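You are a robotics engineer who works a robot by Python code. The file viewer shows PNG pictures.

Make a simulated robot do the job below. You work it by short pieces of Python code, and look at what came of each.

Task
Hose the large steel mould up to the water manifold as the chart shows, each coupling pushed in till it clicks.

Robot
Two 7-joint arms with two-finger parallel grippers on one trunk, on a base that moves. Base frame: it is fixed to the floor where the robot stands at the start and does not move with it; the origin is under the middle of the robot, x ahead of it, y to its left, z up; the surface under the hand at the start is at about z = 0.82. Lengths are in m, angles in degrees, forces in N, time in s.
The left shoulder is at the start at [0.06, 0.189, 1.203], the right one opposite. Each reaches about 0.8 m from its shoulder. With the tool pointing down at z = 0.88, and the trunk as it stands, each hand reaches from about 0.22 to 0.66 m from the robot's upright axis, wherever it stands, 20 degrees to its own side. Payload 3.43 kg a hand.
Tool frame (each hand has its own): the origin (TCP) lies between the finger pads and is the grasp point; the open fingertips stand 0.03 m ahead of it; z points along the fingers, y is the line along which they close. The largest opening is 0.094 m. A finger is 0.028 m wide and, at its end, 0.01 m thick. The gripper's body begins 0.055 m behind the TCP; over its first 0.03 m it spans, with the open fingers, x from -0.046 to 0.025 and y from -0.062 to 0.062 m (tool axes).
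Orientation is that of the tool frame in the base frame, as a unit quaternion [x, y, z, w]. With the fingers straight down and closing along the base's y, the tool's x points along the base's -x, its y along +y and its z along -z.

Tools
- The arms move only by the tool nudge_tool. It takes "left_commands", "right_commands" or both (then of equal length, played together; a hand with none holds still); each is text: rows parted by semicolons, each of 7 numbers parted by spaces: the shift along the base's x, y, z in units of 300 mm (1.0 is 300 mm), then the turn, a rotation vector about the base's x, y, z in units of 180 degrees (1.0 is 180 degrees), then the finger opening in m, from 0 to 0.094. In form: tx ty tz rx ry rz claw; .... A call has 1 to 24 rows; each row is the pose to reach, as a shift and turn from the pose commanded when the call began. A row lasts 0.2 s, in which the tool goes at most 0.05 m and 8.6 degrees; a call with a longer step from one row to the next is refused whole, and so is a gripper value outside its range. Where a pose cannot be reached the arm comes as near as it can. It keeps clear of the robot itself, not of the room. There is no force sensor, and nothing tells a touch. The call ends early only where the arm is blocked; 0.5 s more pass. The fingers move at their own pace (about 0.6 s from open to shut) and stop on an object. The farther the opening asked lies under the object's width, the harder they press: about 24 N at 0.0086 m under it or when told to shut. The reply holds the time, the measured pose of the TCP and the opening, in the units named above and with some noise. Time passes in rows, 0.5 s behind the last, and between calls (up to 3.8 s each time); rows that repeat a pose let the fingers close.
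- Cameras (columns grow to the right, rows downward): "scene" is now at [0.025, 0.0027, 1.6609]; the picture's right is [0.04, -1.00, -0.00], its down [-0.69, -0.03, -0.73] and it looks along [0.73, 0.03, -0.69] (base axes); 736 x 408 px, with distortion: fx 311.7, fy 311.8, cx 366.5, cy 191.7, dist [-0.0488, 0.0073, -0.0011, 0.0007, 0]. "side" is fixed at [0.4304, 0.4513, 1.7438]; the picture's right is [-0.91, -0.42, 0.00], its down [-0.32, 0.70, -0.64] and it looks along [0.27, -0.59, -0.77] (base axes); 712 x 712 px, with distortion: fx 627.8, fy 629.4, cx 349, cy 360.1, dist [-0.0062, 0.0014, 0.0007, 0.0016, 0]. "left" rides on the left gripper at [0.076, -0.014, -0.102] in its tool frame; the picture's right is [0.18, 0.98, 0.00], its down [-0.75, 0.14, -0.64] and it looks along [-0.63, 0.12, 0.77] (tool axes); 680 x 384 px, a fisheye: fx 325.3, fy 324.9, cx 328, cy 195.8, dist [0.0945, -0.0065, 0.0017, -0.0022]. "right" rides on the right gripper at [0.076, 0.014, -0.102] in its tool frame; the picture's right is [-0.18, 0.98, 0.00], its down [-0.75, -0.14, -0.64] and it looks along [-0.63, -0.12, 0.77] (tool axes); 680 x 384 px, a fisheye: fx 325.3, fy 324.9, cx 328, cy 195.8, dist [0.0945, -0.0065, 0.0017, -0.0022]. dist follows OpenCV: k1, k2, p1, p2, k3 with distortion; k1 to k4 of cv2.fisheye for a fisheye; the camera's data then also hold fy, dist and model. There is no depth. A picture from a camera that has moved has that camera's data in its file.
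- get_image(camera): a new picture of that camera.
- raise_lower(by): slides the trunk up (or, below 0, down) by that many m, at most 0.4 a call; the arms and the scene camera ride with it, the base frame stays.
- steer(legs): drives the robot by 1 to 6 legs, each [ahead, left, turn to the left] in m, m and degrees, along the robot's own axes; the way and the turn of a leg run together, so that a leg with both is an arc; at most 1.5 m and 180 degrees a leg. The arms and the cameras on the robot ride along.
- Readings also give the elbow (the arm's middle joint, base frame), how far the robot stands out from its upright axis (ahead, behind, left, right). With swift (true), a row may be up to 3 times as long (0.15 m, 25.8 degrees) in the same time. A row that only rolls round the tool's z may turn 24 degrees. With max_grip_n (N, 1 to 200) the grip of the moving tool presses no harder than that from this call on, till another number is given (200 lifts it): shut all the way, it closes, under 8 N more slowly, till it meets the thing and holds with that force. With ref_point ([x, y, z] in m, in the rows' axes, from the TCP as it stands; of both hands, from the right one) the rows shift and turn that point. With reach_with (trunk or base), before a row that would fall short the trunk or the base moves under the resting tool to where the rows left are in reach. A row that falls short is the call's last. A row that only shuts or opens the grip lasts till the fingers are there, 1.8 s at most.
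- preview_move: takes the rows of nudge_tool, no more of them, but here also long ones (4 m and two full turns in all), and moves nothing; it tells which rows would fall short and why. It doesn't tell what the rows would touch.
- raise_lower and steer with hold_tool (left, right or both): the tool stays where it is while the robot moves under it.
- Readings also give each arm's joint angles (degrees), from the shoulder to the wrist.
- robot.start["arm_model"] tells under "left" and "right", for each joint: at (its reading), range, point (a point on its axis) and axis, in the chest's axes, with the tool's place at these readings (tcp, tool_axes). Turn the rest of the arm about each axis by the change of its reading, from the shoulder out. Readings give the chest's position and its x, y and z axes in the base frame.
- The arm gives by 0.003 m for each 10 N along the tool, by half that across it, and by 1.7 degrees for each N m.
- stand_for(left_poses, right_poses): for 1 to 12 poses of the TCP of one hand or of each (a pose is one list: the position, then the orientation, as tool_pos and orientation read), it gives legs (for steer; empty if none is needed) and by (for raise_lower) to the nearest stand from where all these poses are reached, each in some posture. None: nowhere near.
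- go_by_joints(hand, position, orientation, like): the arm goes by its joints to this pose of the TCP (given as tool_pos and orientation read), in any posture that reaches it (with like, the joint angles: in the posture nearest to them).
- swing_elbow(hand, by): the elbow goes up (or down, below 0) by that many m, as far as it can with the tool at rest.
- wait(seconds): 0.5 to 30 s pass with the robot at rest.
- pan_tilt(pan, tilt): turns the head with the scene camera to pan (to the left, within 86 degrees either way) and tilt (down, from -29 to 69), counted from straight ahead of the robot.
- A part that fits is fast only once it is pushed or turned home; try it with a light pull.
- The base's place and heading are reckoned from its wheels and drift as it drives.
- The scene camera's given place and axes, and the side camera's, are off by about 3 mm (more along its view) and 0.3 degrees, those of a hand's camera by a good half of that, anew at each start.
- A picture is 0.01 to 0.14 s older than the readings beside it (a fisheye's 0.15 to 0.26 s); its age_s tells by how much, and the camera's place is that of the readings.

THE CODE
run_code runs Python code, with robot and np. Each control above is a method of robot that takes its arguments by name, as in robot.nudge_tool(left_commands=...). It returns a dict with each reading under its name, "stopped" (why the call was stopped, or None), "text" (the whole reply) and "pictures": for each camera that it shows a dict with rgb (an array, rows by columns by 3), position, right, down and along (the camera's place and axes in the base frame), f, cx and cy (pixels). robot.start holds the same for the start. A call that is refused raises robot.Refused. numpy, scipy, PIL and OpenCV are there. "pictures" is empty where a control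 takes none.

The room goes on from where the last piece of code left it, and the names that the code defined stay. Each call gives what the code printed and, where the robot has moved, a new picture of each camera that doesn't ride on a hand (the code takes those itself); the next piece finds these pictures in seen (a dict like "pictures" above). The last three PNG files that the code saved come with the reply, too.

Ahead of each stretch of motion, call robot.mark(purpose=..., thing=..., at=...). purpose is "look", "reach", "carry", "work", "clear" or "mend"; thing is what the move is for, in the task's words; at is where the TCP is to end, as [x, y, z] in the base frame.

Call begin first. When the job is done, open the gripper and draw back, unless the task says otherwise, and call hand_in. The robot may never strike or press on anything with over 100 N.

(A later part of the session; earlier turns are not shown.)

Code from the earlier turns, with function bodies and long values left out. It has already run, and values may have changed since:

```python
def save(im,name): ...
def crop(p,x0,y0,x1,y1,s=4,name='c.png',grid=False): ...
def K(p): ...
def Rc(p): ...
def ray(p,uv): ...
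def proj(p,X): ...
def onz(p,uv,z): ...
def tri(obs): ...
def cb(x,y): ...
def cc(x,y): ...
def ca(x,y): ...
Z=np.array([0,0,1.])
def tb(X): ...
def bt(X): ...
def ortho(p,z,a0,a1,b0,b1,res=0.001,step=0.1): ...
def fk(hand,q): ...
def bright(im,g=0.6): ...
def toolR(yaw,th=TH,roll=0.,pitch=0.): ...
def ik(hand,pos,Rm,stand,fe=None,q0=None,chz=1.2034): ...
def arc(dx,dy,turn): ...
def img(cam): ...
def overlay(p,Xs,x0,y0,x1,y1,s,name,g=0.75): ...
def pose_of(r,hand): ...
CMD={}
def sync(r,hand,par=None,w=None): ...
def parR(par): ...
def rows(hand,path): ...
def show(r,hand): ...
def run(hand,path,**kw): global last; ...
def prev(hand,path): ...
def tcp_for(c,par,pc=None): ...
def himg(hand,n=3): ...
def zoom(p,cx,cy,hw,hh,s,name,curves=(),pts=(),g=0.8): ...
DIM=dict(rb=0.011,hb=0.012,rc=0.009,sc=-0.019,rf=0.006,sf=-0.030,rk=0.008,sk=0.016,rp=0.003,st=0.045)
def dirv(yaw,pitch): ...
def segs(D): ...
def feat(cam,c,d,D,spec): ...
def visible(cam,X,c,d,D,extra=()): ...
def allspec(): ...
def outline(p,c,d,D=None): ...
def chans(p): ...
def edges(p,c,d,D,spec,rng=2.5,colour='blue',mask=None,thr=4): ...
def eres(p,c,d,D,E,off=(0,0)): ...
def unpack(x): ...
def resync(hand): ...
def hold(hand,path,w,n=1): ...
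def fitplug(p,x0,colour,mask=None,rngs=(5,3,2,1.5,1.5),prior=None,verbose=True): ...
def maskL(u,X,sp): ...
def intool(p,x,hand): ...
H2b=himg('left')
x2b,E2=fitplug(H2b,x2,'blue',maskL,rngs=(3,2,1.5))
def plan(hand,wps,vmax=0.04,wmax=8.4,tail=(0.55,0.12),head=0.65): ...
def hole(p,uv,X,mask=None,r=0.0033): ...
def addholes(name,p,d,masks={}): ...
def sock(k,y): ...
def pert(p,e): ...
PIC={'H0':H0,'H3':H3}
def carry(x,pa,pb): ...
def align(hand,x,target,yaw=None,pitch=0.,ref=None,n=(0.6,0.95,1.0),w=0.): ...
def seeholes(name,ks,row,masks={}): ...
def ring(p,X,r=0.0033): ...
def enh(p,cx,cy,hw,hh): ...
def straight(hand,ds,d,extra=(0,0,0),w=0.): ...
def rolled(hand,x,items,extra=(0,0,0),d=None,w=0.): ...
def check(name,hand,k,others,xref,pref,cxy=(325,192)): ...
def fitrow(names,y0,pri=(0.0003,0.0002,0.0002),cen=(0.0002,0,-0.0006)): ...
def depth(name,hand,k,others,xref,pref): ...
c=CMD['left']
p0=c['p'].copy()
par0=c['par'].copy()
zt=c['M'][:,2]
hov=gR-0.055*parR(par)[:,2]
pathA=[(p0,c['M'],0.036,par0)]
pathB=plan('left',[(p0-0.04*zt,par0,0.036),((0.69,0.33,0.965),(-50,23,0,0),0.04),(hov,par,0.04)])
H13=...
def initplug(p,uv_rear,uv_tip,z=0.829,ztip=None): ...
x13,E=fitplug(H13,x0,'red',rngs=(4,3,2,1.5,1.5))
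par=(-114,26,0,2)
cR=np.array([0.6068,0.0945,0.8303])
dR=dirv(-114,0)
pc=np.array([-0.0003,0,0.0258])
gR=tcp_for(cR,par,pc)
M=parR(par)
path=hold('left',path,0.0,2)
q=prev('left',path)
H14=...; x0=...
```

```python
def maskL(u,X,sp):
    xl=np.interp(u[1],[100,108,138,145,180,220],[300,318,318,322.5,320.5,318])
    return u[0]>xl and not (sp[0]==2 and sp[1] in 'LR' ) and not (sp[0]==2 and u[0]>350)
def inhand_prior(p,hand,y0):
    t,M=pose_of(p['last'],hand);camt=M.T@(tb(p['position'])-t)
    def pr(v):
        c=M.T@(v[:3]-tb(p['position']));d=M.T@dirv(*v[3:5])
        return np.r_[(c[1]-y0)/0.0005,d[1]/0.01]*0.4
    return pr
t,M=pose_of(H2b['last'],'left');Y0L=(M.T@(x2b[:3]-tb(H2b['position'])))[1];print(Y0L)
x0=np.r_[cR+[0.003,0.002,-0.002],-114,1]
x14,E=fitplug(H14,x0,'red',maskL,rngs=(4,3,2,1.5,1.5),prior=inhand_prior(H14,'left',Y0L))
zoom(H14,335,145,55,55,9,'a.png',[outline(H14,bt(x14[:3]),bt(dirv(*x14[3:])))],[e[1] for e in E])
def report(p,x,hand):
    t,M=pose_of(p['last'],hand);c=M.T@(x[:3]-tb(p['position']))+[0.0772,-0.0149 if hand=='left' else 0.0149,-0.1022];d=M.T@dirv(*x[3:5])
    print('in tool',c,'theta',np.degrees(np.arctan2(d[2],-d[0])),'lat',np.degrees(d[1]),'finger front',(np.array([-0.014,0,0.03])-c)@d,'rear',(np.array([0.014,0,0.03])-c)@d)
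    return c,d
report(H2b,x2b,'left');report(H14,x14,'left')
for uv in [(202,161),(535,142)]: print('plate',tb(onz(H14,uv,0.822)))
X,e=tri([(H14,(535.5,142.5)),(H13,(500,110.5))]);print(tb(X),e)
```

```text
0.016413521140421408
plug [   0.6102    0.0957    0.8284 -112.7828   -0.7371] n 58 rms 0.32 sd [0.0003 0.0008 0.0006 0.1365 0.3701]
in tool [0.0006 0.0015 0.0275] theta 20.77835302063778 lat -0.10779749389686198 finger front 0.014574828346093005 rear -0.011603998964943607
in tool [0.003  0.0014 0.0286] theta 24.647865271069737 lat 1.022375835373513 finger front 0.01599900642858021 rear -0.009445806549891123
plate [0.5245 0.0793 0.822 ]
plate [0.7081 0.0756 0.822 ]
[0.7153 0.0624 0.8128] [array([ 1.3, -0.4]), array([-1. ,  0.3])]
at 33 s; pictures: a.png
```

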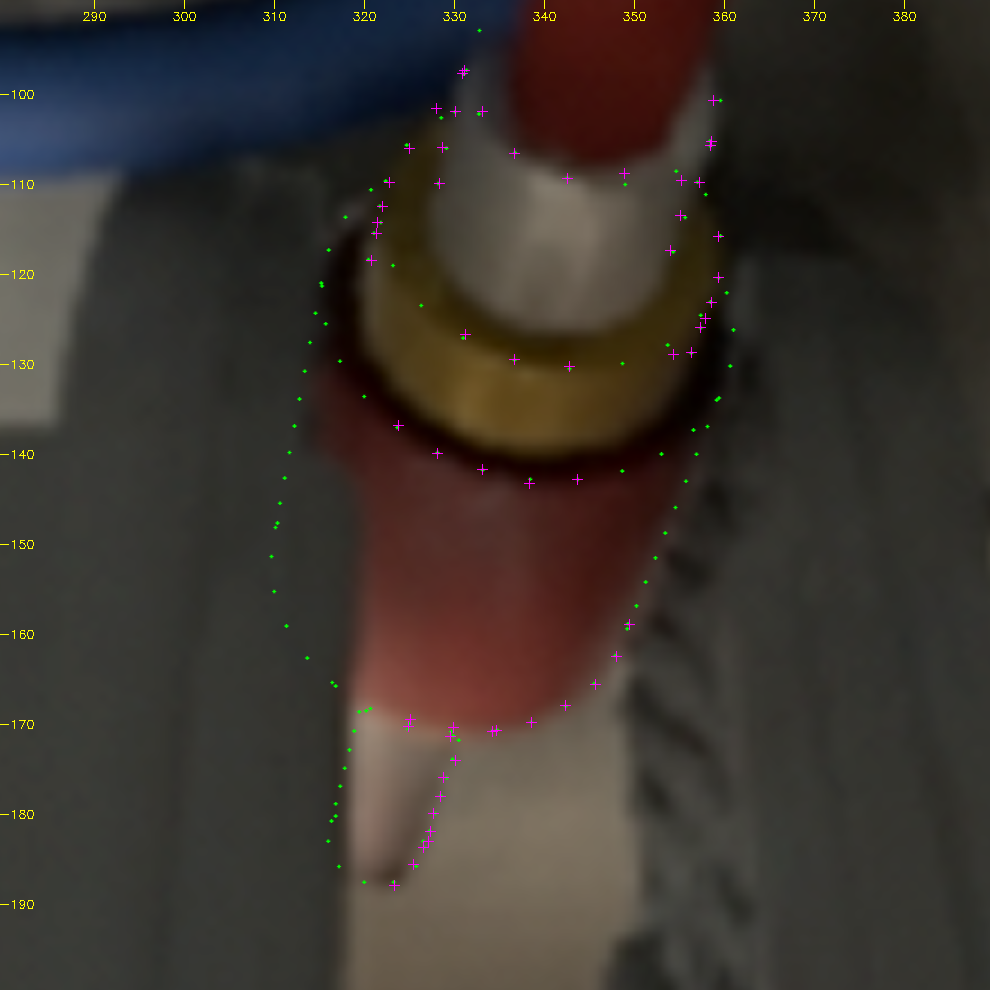

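```python
def plugpose_target(hand,p,x,tip,yaw,roll):
    "hand pose that puts the held plug's tip at tip, level, at heading yaw"
    t,M=pose_of(p['last'],hand)
    c=M.T@(x[:3]-tb(p['position']))+[0.0772,-0.0149 if hand=='left' else 0.0149,-0.1022];d=M.T@dirv(*x[3:5])
    th=np.degrees(np.arctan2(d[2],-d[0]));par=np.array([yaw,th,roll,0.])
    for i in range(4):
        dw=parR(par)@d;par[0]+=yaw-np.degrees(np.arctan2(dw[1],dw[0]));par[3]+=np.degrees(np.arcsin(dw[2]))
    return np.array(tip)-parR(par)@(c+d*DIM['st']),par
ROW=np.array([0.8183,0.4162,0.8842,-0.53,0.0001,0,-0.0006])
resync('left');p0=CMD['left']['p'];par0=CMD['left']['par']
pre,par=plugpose_target('left',H14,x14,sock('F2',ROW)+[-0.009,-0.001,-0.001],ROW[3],8);print(pre,par)
path=plan('left',[(p0+[0.010,0.026,0.035],(-110,26,0,1),0),((0.68,0.27,0.965),(-70,25,3,0),0),((0.72,0.46,0.955),(-22,25,6,0),0),(pre,par,0)],vmax=0.04)
dd=dirv(ROW[3],0)
ext=[(path[-1][0]+dd*s,path[-1][1],0,par) for s in (0.015,0.03,0.05)]
q=prev('left',path+ext)
if 'every row' in q['text']:
    robot.mark(purpose='carry',thing='red hose coupling to FLOW 2',at=[float(v) for v in bt(pre)])
    r=run('left',path)
    H15,x15,y15=check('H15','left','F2',['F1','FI'],x14,H14,(325,187))
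```

```text
[0.7567 0.5383 0.9104] [-1.5425 24.6479  8.     -0.1423]
20 every row is in reach
left t 36.8 stopped None tcp [0.7585 0.5381 0.9088] err mm [ 1.8 -0.2 -1.6] rot err [-0.13  0.09 -0.19] w 0.0 q [22.8, 62.7, -5.7, 99.3, -100.6, -16.9, 82.1] chest z 1.1972
H15 F1 [411.3453 215.1521] 3.35 pred [415.3393 217.3193]
code18:13: RuntimeWarning: invalid value encountered in scalar divide
  g=np.gradient(pr);g=np.maximum(g-0.5*g.max(),0);t=(g*ts).sum()/g.sum()*k
H15 FI [nan nan] nan pred [  0.1773 106.3299]
Traceback (most recent call last):
  File "code35", line 20, in <module>
    H15,x15,y15=check('H15','left','F2',['F1','FI'],x14,H14,(325,187))
                ~~~~~^^^^^^^^^^^^^^^^^^^^^^^^^^^^^^^^^^^^^^^^^^^^^^^^^
  File "code24", line 7, in check
    seeholes(name,others,ROW);y=fitrow([name],ROW)
                                ~~~~~~^^^^^^^^^^^^
  File "code27", line 12, in fitrow
    s=least_squares(f,np.r_[y0,np.zeros(6*(len(names)-1))],x_scale='jac')
ValueError: Residuals are not finite in the initial point.
at 37 s; pictures: scene, side
```

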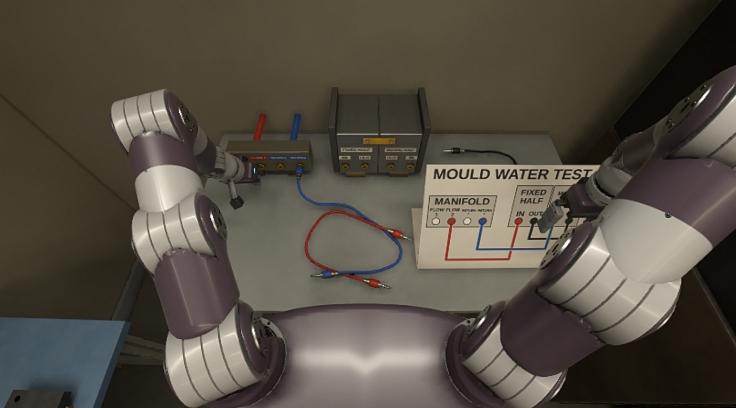

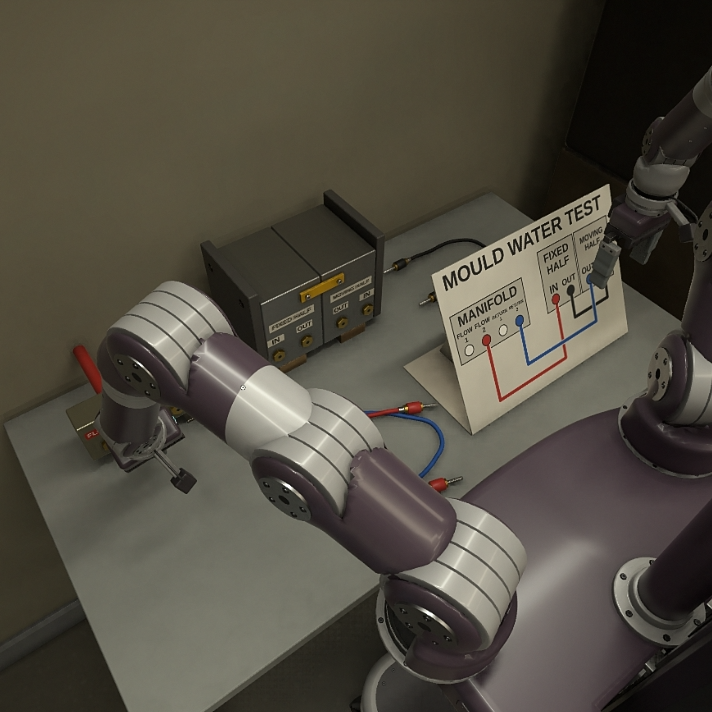

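```python
Cx=himg('scene');Sx=himg('side')
save(ortho(Cx,0.829,0.38,0.9,-0.05,0.6,res=0.0005,step=0.05),'a.png')
save(ortho(Sx,0.829,0.38,0.9,-0.05,0.6,res=0.0005,step=0.05),'b.png')
H15=PIC['H15'];crop(bright(H15['rgb'],0.7),180,60,500,300,4,'c.png');
```

```text
at 37 s; pictures: a.png, b.png, c.png
```

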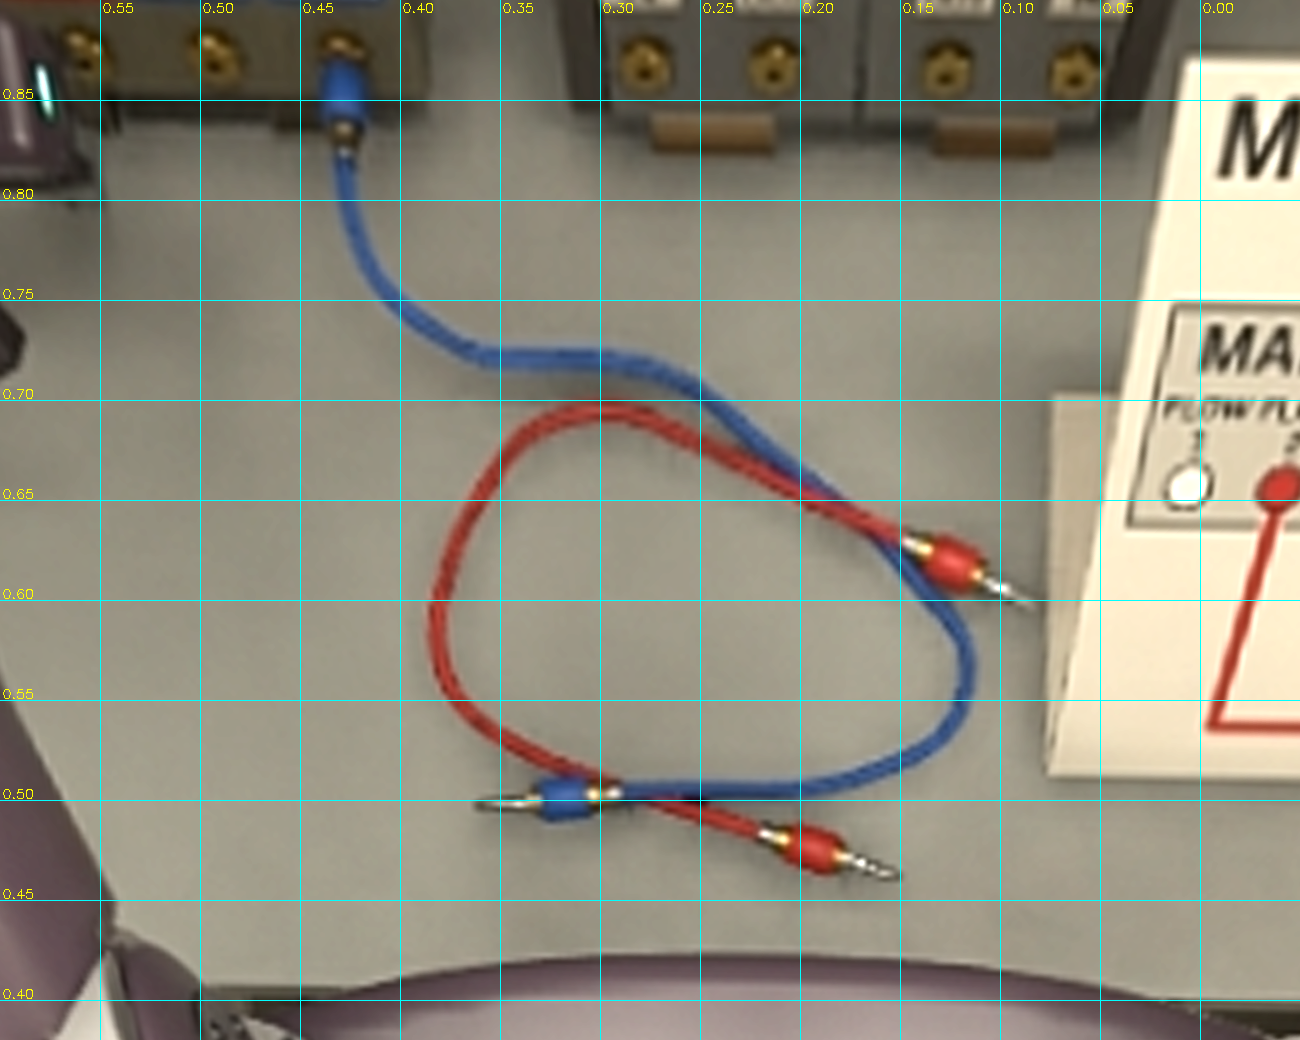

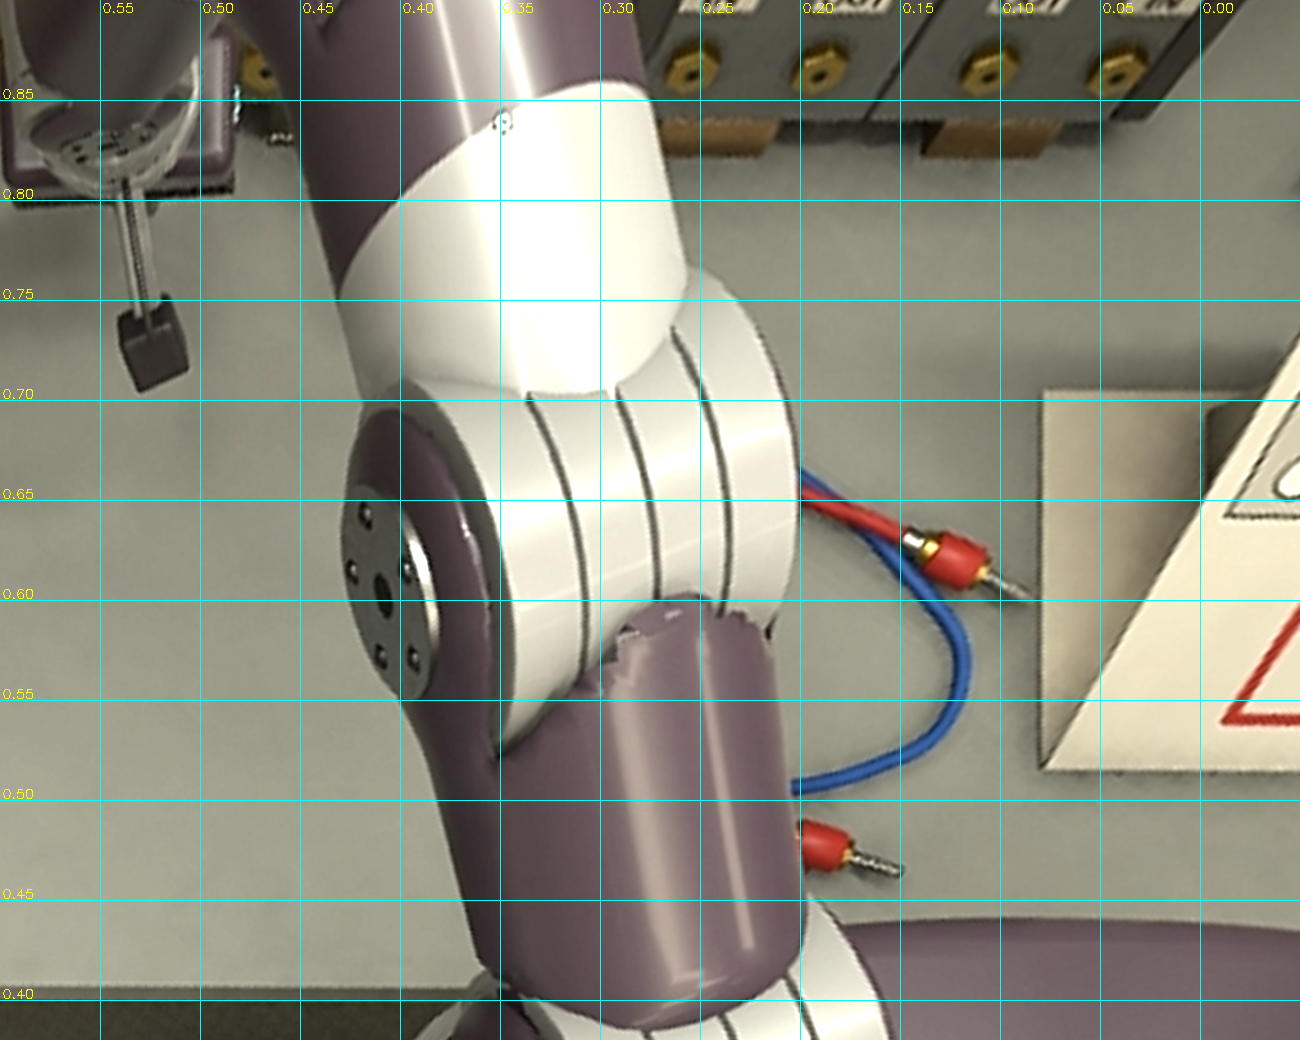

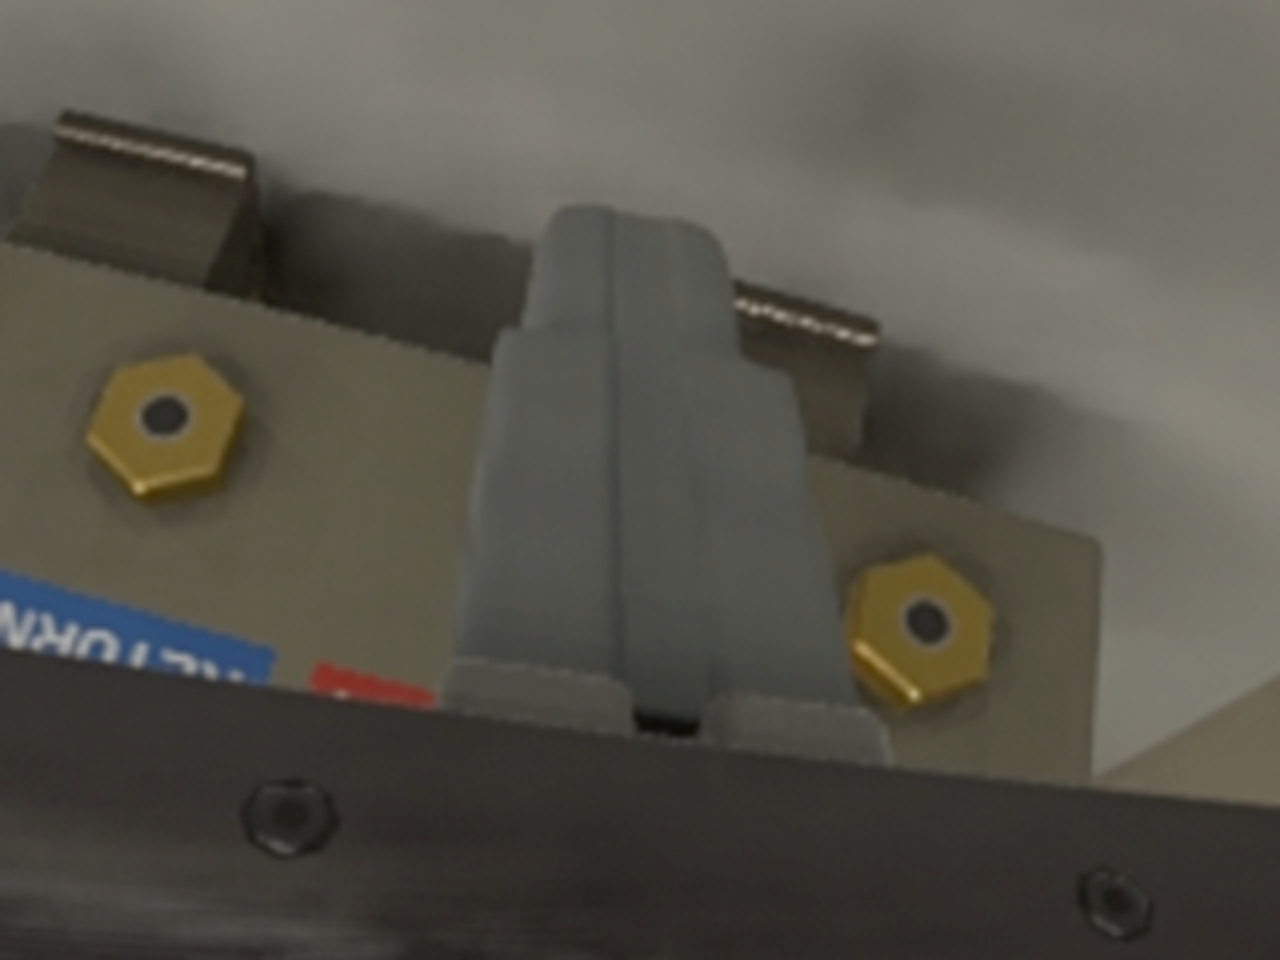

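```python
resync('left');p0=CMD['left']['p'];par0=CMD['left']['par']
par=(-115,15,0,0)
gR=tcp_for((0.617,0.123,0.8295),par,np.array([-0.001,0,0.0245]));hov=gR-0.045*parR(par)[:,2];print(gR,hov)
path=plan('left',[((0.715,0.45,0.955),(-25,22,5,0),0.02),((0.66,0.25,0.95),(-80,18,1,0),0.036),(hov,par,0.036)])
q=prev('left',path+[(gR,parR(par),0.036,par)])
if 'every row' in q['text']:
    robot.mark(purpose='mend',thing='red hose coupling that slipped',at=[float(v) for v in bt(gR)])
    r=run('left',path)
    H16=himg('left');crop(bright(H16['rgb'],0.8),0,0,680,384,2,'a.png')
    zoom(H16,335,110,60,70,7,'b.png',[outline(H16,bt([0.618,0.123,0.829]),bt(dirv(-116,-2)))])
```

```text
[0.6201 0.1296 0.8529] [0.625  0.1402 0.8964]
17 every row is in reach
left t 40.9 stopped None tcp [0.6241 0.1407 0.8961] err mm [-0.9  0.5 -0.3] rot err [0.26 0.07 0.08] w 0.0365 q [-28.9, 61.8, -4.1, 98.8, -145.2, -26.6, 63.3] chest z 1.198
at 41 s; pictures: scene, side, a.png, b.png
```

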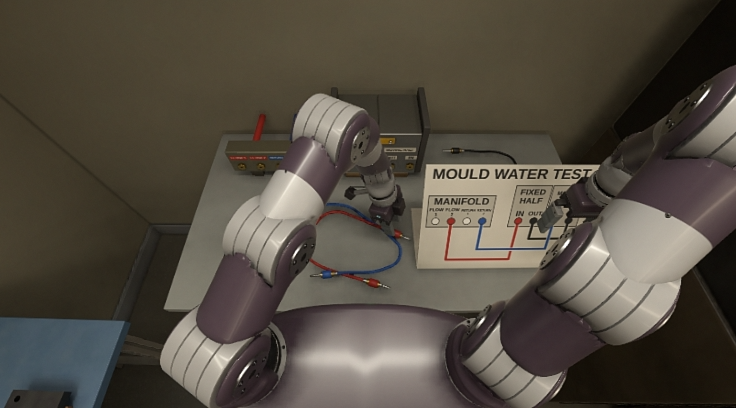

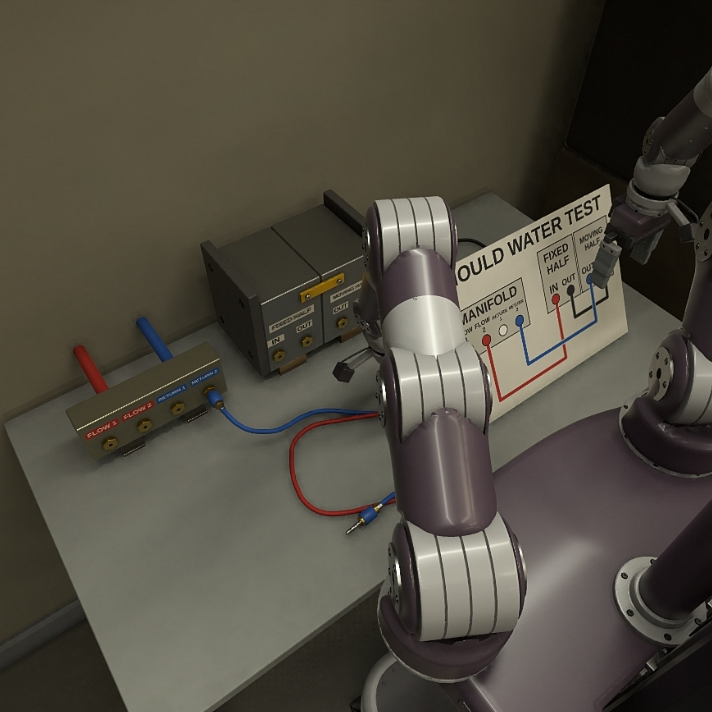

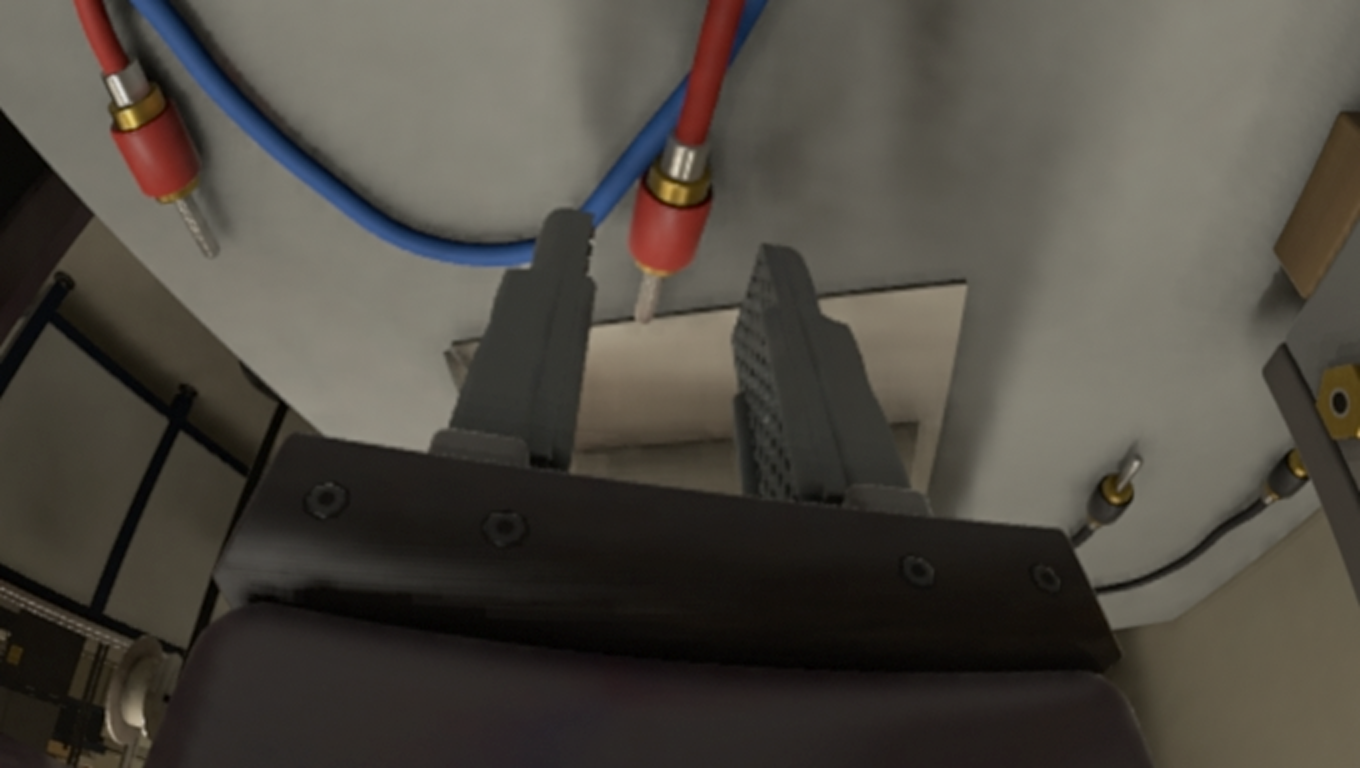

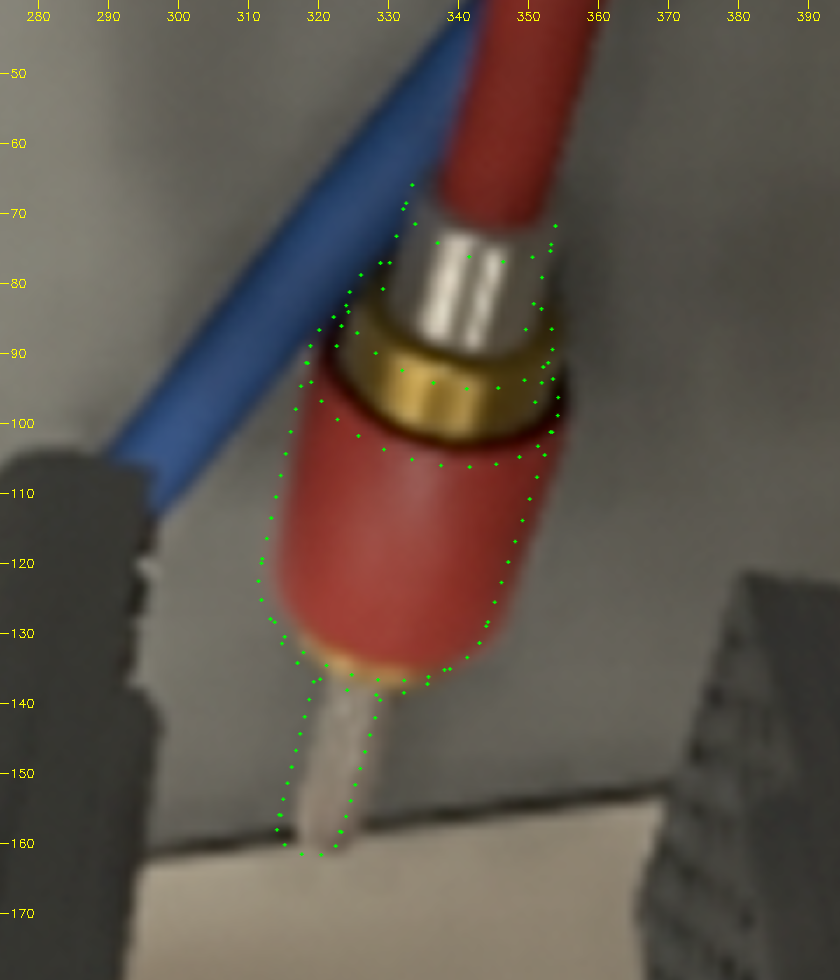

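```python
x16,E=fitplug(H16,[0.6195,0.1235,0.8285,-115,-1],'red',rngs=(3,2,1.5,1.5),prior=lambda v:np.r_[(v[2]-0.8287)/0.0005*0.4])
d=dirv(x16[3],0);l=np.cross(Z,d)
for uv in [(336,58),(325,71),(312,87),(296,107),(262,127),(240,128)]:
    X=tb(onz(H16,uv,0.8225))-x16[:3];print(uv,'along',round(X@d*1000,1),'lat',round(X@l*1000,1))
zoom(H16,335,110,50,60,8,'b.png',[outline(H16,bt(x16[:3]),bt(dirv(*x16[3:])))],[e[1] for e in E]);
```

```text
plug [   0.6196    0.1247    0.83   -114.9825   -1.4267] n 94 rms 0.43 sd [0.0002 0.0005 0.0006 0.1828 0.323 ]
(336, 58) along -27.6 lat -4.7
(325, 71) along -18.4 lat -8.9
(312, 87) along -6.4 lat -14.2
(296, 107) along 10.0 lat -21.5
(262, 127) along 30.8 lat -41.4
(240, 128) along 34.6 lat -55.9
at 41 s; pictures: b.png
```

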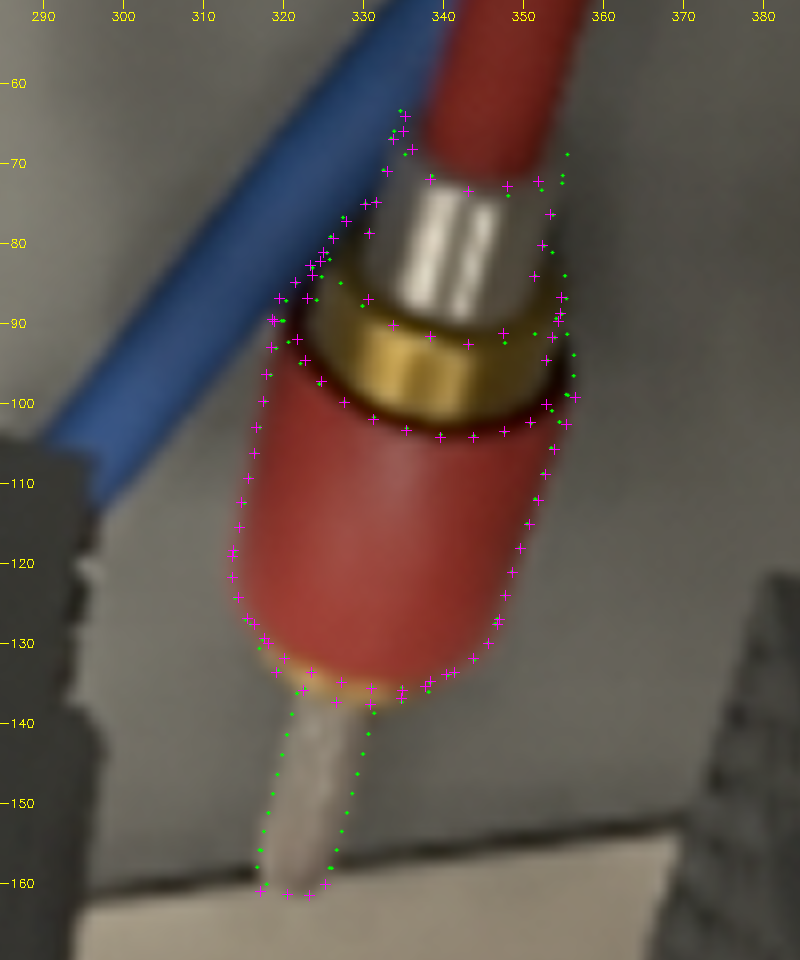

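```python
resync('left')
par=(-115,15,0,0);cR=np.array([0.6176,0.1241,0.830]);d=dirv(-115,0);l=np.cross(Z,d)
g0=tcp_for(cR,par,np.array([-0.001,0,0.0245]));g0[2]=0.8618
path=plan('left',[(g0+[0,0,0.008],par,0.032),(g0+0.003*l,par,0.028),(g0+0.023*l,par,0.026)],vmax=0.014,tail=(0.3,))
r=run('left',path)
H17=himg('left');crop(bright(H17['rgb'],0.8),0,0,680,384,2,'a.png')
zoom(H17,335,130,70,70,7,'b.png',[outline(H17,bt(cR+0.0215*l+[0,0,-0.0013]),bt(dirv(-115,-1)))]);
```

```text
left t 42.7 stopped None tcp [0.64   0.1209 0.8618] err mm [-1.6 -0.1  0. ] rot err [ 0.43 -0.11 -0.06] w 0.0264 q [-30.1, 69.7, -4.9, 89.4, -147.7, -28.1, 67.0] chest z 1.198
at 43 s; pictures: scene, side, a.png, b.png
```

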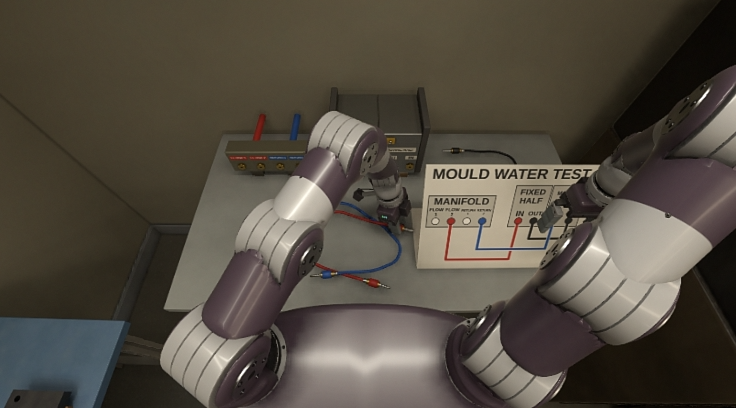

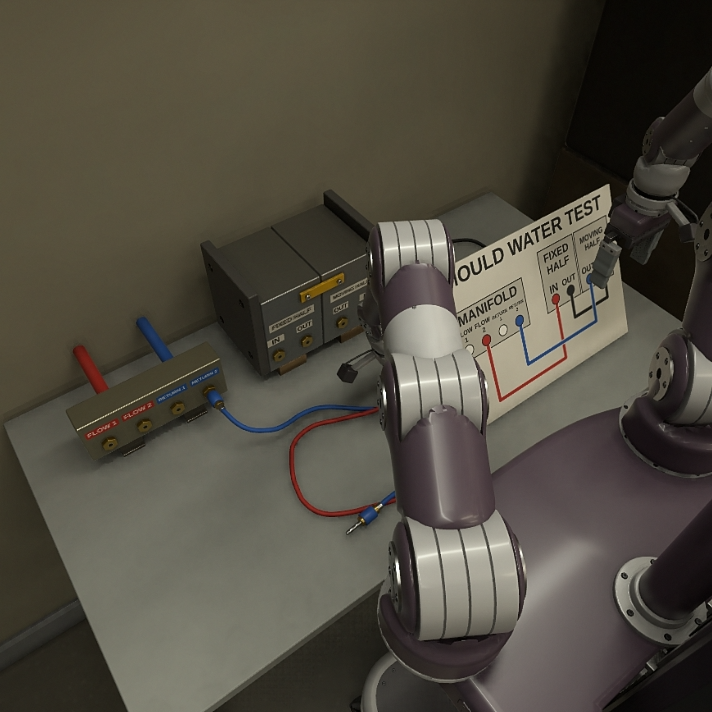

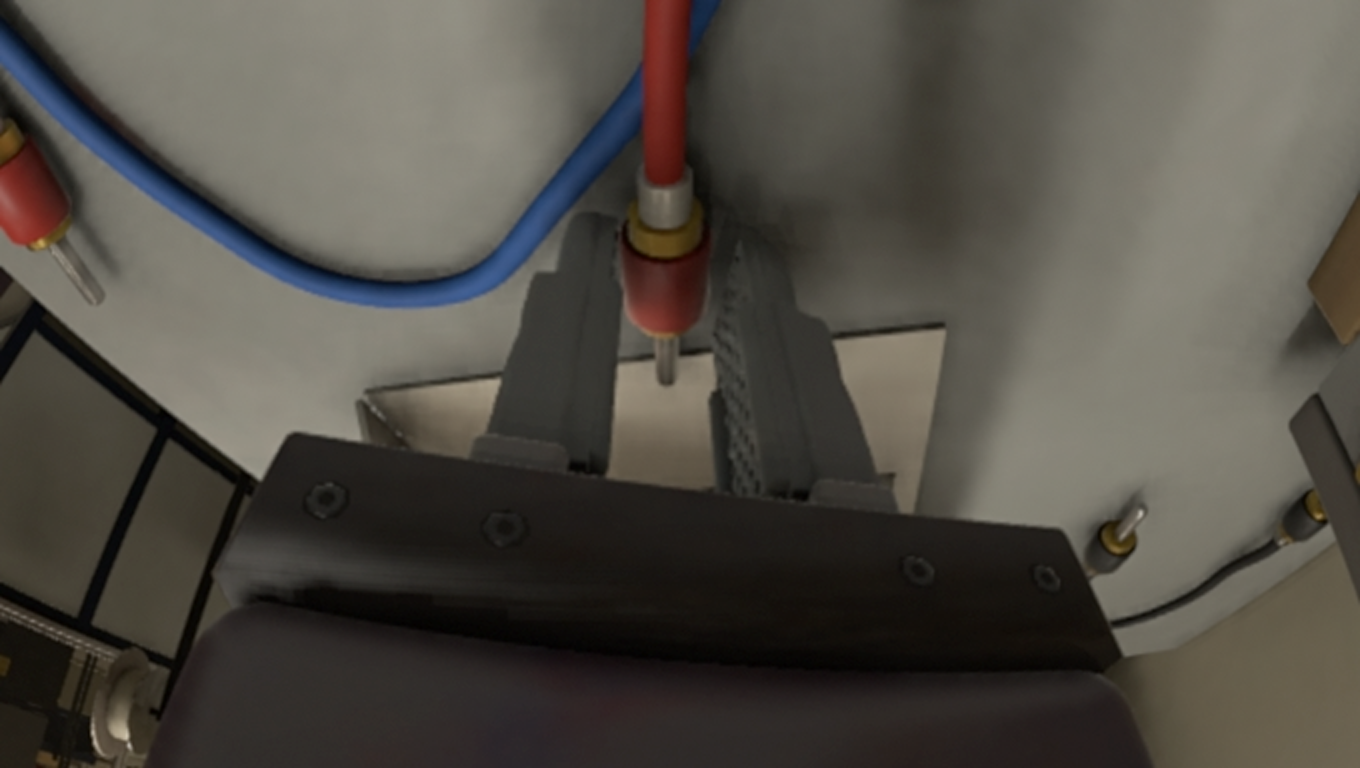

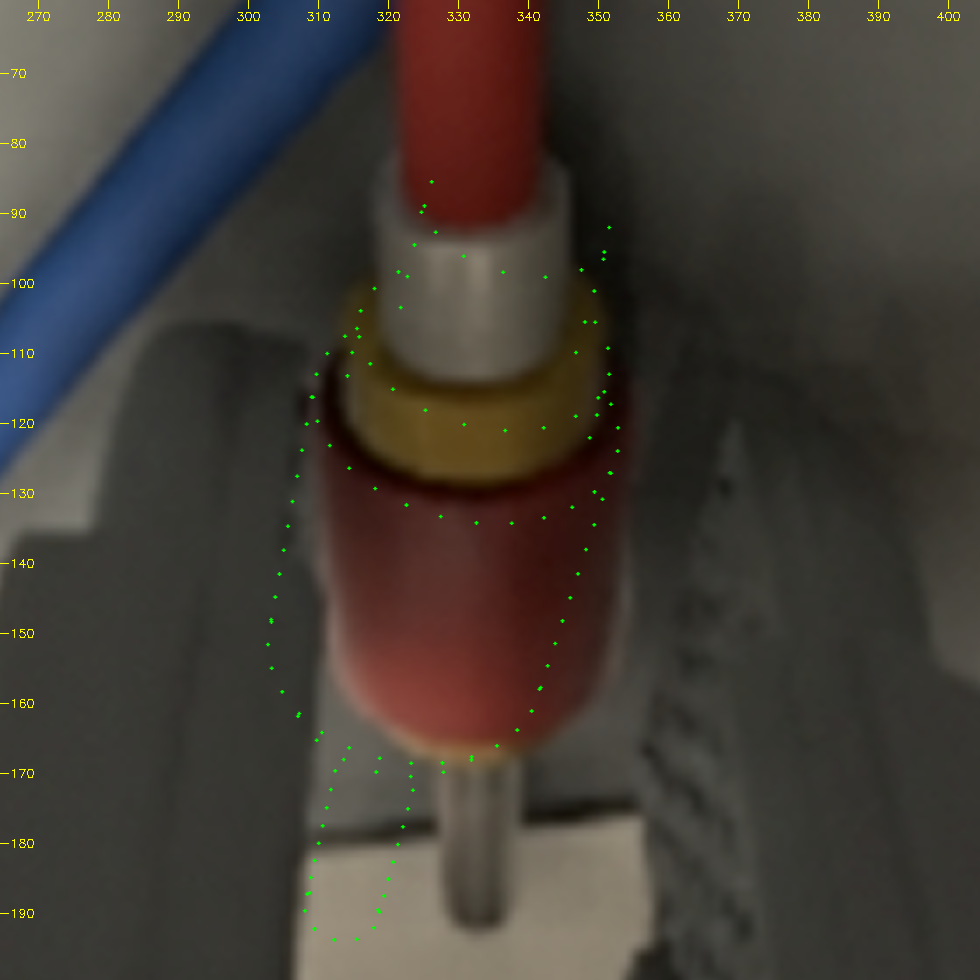

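```python
zp=lambda v:np.r_[(v[2]-0.8287)/0.0003*0.4]
x0=initplug(H17,(332,87),(333,188),0.829,0.828);print(x0)
x17,E=fitplug(H17,x0,'red',rngs=(4,3,2,1.5,1.5),prior=zp)
zoom(H17,335,130,60,70,7,'b.png',[outline(H17,bt(x17[:3]),bt(dirv(*x17[3:])))],[e[1] for e in E]);
d=dirv(x17[3],0);l=np.cross(Z,d)
for uv in [(311,57),(290,80),(262,115)]:
    X=tb(onz(H17,uv,0.8225))-x17[:3];print(uv,'along',round(X@d*1000,1),'lat',round(X@l*1000,1))
CAMT={'left':np.array([0.0772,-0.0164,-0.1022]),'right':np.array([0.0772,0.0149,-0.1022])}
def graspfrom(p,x,hand,th,pc,pitch=0.,roll=0.,yaw=None):
    "TCP for plug x seen in picture p, in the frame of the TCP readings"
    t,M=pose_of(p['last'],hand);c=x[:3]-tb(p['position'])+t+M@CAMT[hand]
    par=(x[3] if yaw is None else yaw,th,roll,pitch);g=tcp_for(c,par,np.array(pc));M2=parR(par)
    print('plug',c,'tcp',g,'low corner',(g+M2@[0.014,0,0.03])[2]);return g,par
g,par=graspfrom(H17,x17,'left',15,(0.0,0,0.0240))
```

```text
[   0.6403    0.116     0.8292 -103.7244   -1.6085]
plug [   0.6401    0.1165    0.8291 -104.1164   -1.4915] n 85 rms 0.42 sd [0.0001 0.0004 0.0004 0.1138 0.3151]
(311, 57) along -37.1 lat -8.8
(290, 80) along -25.7 lat -18.4
(262, 115) along -5.7 lat -33.9
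plug [0.6375 0.1165 0.8291] tcp [0.639  0.1225 0.8523] low corner 0.8197022523847209
at 43 s; pictures: b.png
```

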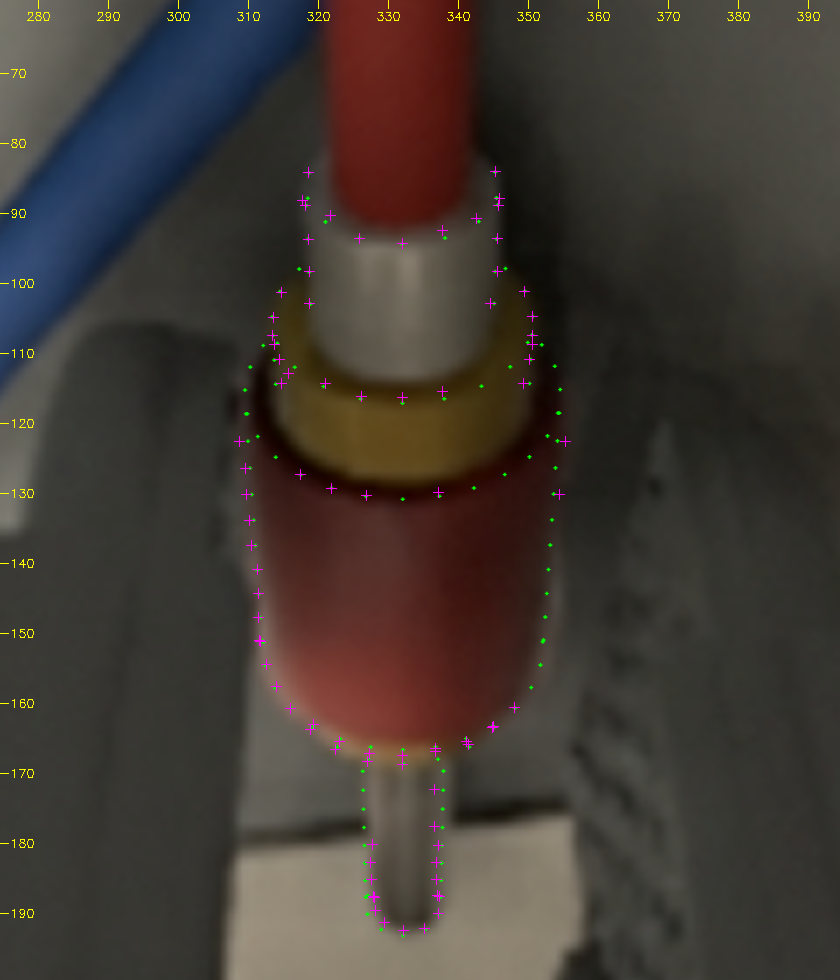

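```python
resync('left')
g=g+0.002*l;g[2]=0.8520
path=plan('left',[(g+[0,0,0.006],par,0.026),(g,par,0.025)],vmax=0.008,tail=(0.3,))
path=hold('left',path,0.0,2)
robot.mark(purpose='reach',thing='red hose coupling',at=[float(v) for v in bt(g)])
r=run('left',path)
H18=himg('left')
x0=x17.copy();x0[:3]+=0.002*l
x18,E=fitplug(H18,x0,'red',maskL,rngs=(4,3,2,1.5,1.5),prior=inhand_prior(H18,'left',Y0L))
zoom(H18,335,155,55,60,8,'a.png',[outline(H18,bt(x18[:3]),bt(dirv(*x18[3:])))],[e[1] for e in E]);report(H18,x18,'left');
```

```text
left t 44.5 stopped None tcp [0.6427 0.1229 0.8532] err mm [1.7 0.9 1.2] rot err [ 0.14  0.39 -0.08] w 0.0197 q [-30.0, 69.8, -3.8, 90.4, -142.4, -23.9, 72.0] chest z 1.198
plug [   0.643     0.1168    0.8301 -103.9629   -1.831 ] n 51 rms 0.26 sd [0.0001 0.0008 0.0007 0.128  0.4535]
in tool [0.0005 0.0016 0.024 ] theta 16.78489487734335 lat 0.24612768473653596 finger front 0.015609773873267499 rear -0.011197057346546765
at 45 s; pictures: scene, side, a.png
```

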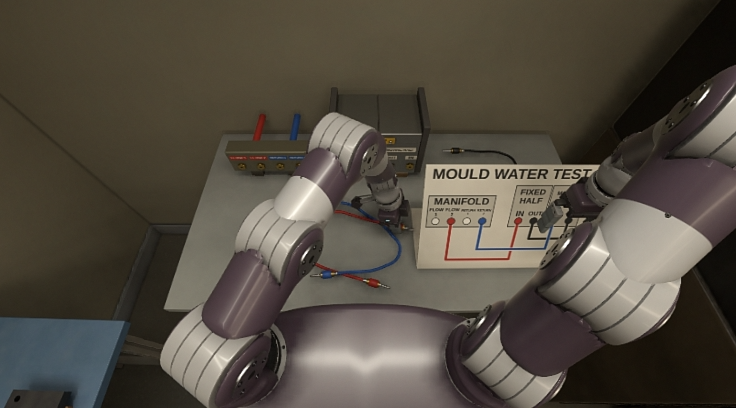

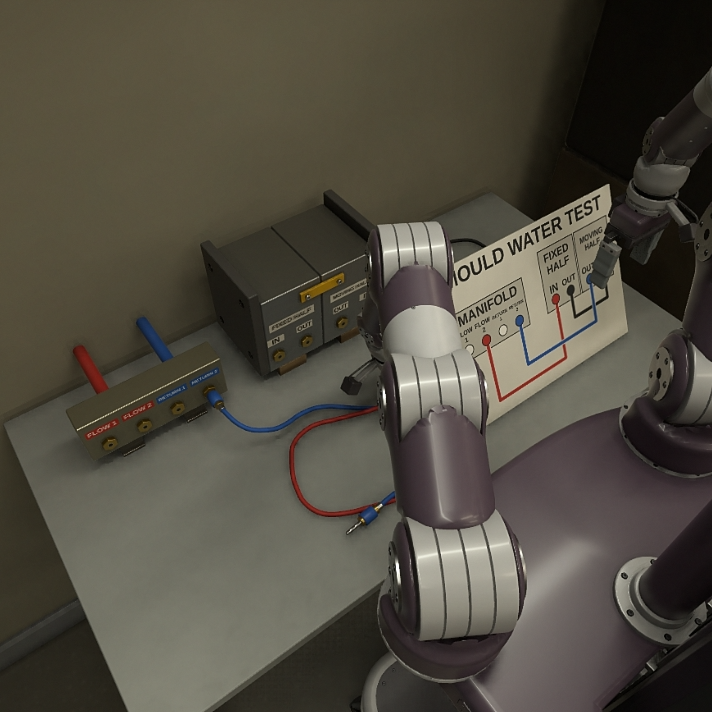

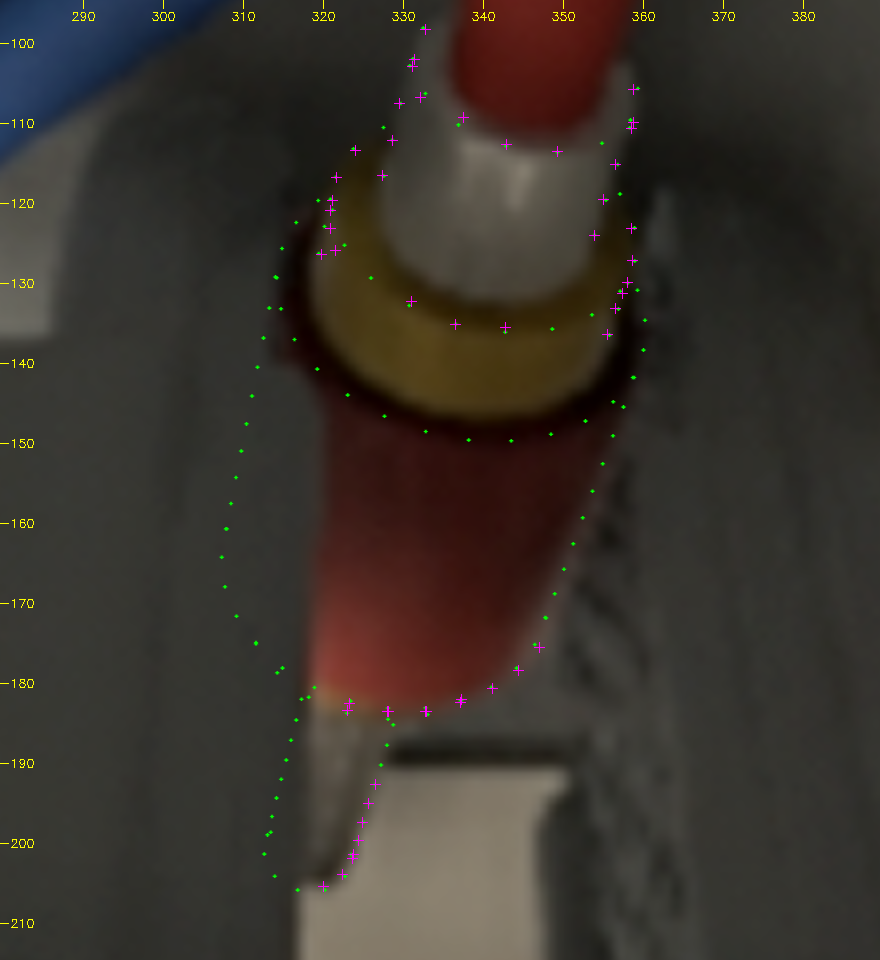

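```python
resync('left');p0=CMD['left']['p'];par0=CMD['left']['par']
pre,par=plugpose_target('left',H18,x18,sock('F2',ROW)+[-0.010,-0.002,0.0],ROW[3],9);print(pre,par)
path=plan('left',[(p0+[0.006,0.022,0.04],(-100,17,0,0),0),((0.69,0.27,0.96),(-66,17,4,0),0),((0.72,0.46,0.955),(-22,17,8,0),0),(pre,par,0)],vmax=0.04)
ext=[(path[-1][0]+dd*s,path[-1][1],0,par) for s in (0.015,0.03,0.05)]
q=prev('left',path+ext)
if 'every row' in q['text']:
    robot.mark(purpose='carry',thing='red hose coupling to FLOW 2',at=[float(v) for v in bt(pre)])
    r=run('left',path)
    H19=himg('left');PIC['H19']=H19;crop(bright(H19['rgb'],0.8),0,0,680,384,2,'b.png')
    x19p=carry(x18,H18,H19)
    zoom(H19,335,165,55,70,7,'a.png',[outline(H19,bt(x19p[:3]),bt(dirv(*x19p[3:])))],ring(H19,sock('F2',ROW)),g=0.6)
```

```text
[0.7585 0.5367 0.9073] [-0.7731 16.7849  9.     -0.0385]
18 every row is in reach
left t 48.0 stopped None tcp [0.7581 0.537  0.9081] err mm [-0.4  0.3  0.8] rot err [-0.21 -0.11 -0.07] w 0.0196 q [21.9, 63.3, -4.4, 91.9, -137.5, -21.9, 120.5] chest z 1.1972
at 48 s; pictures: scene, side, b.png, a.png
```

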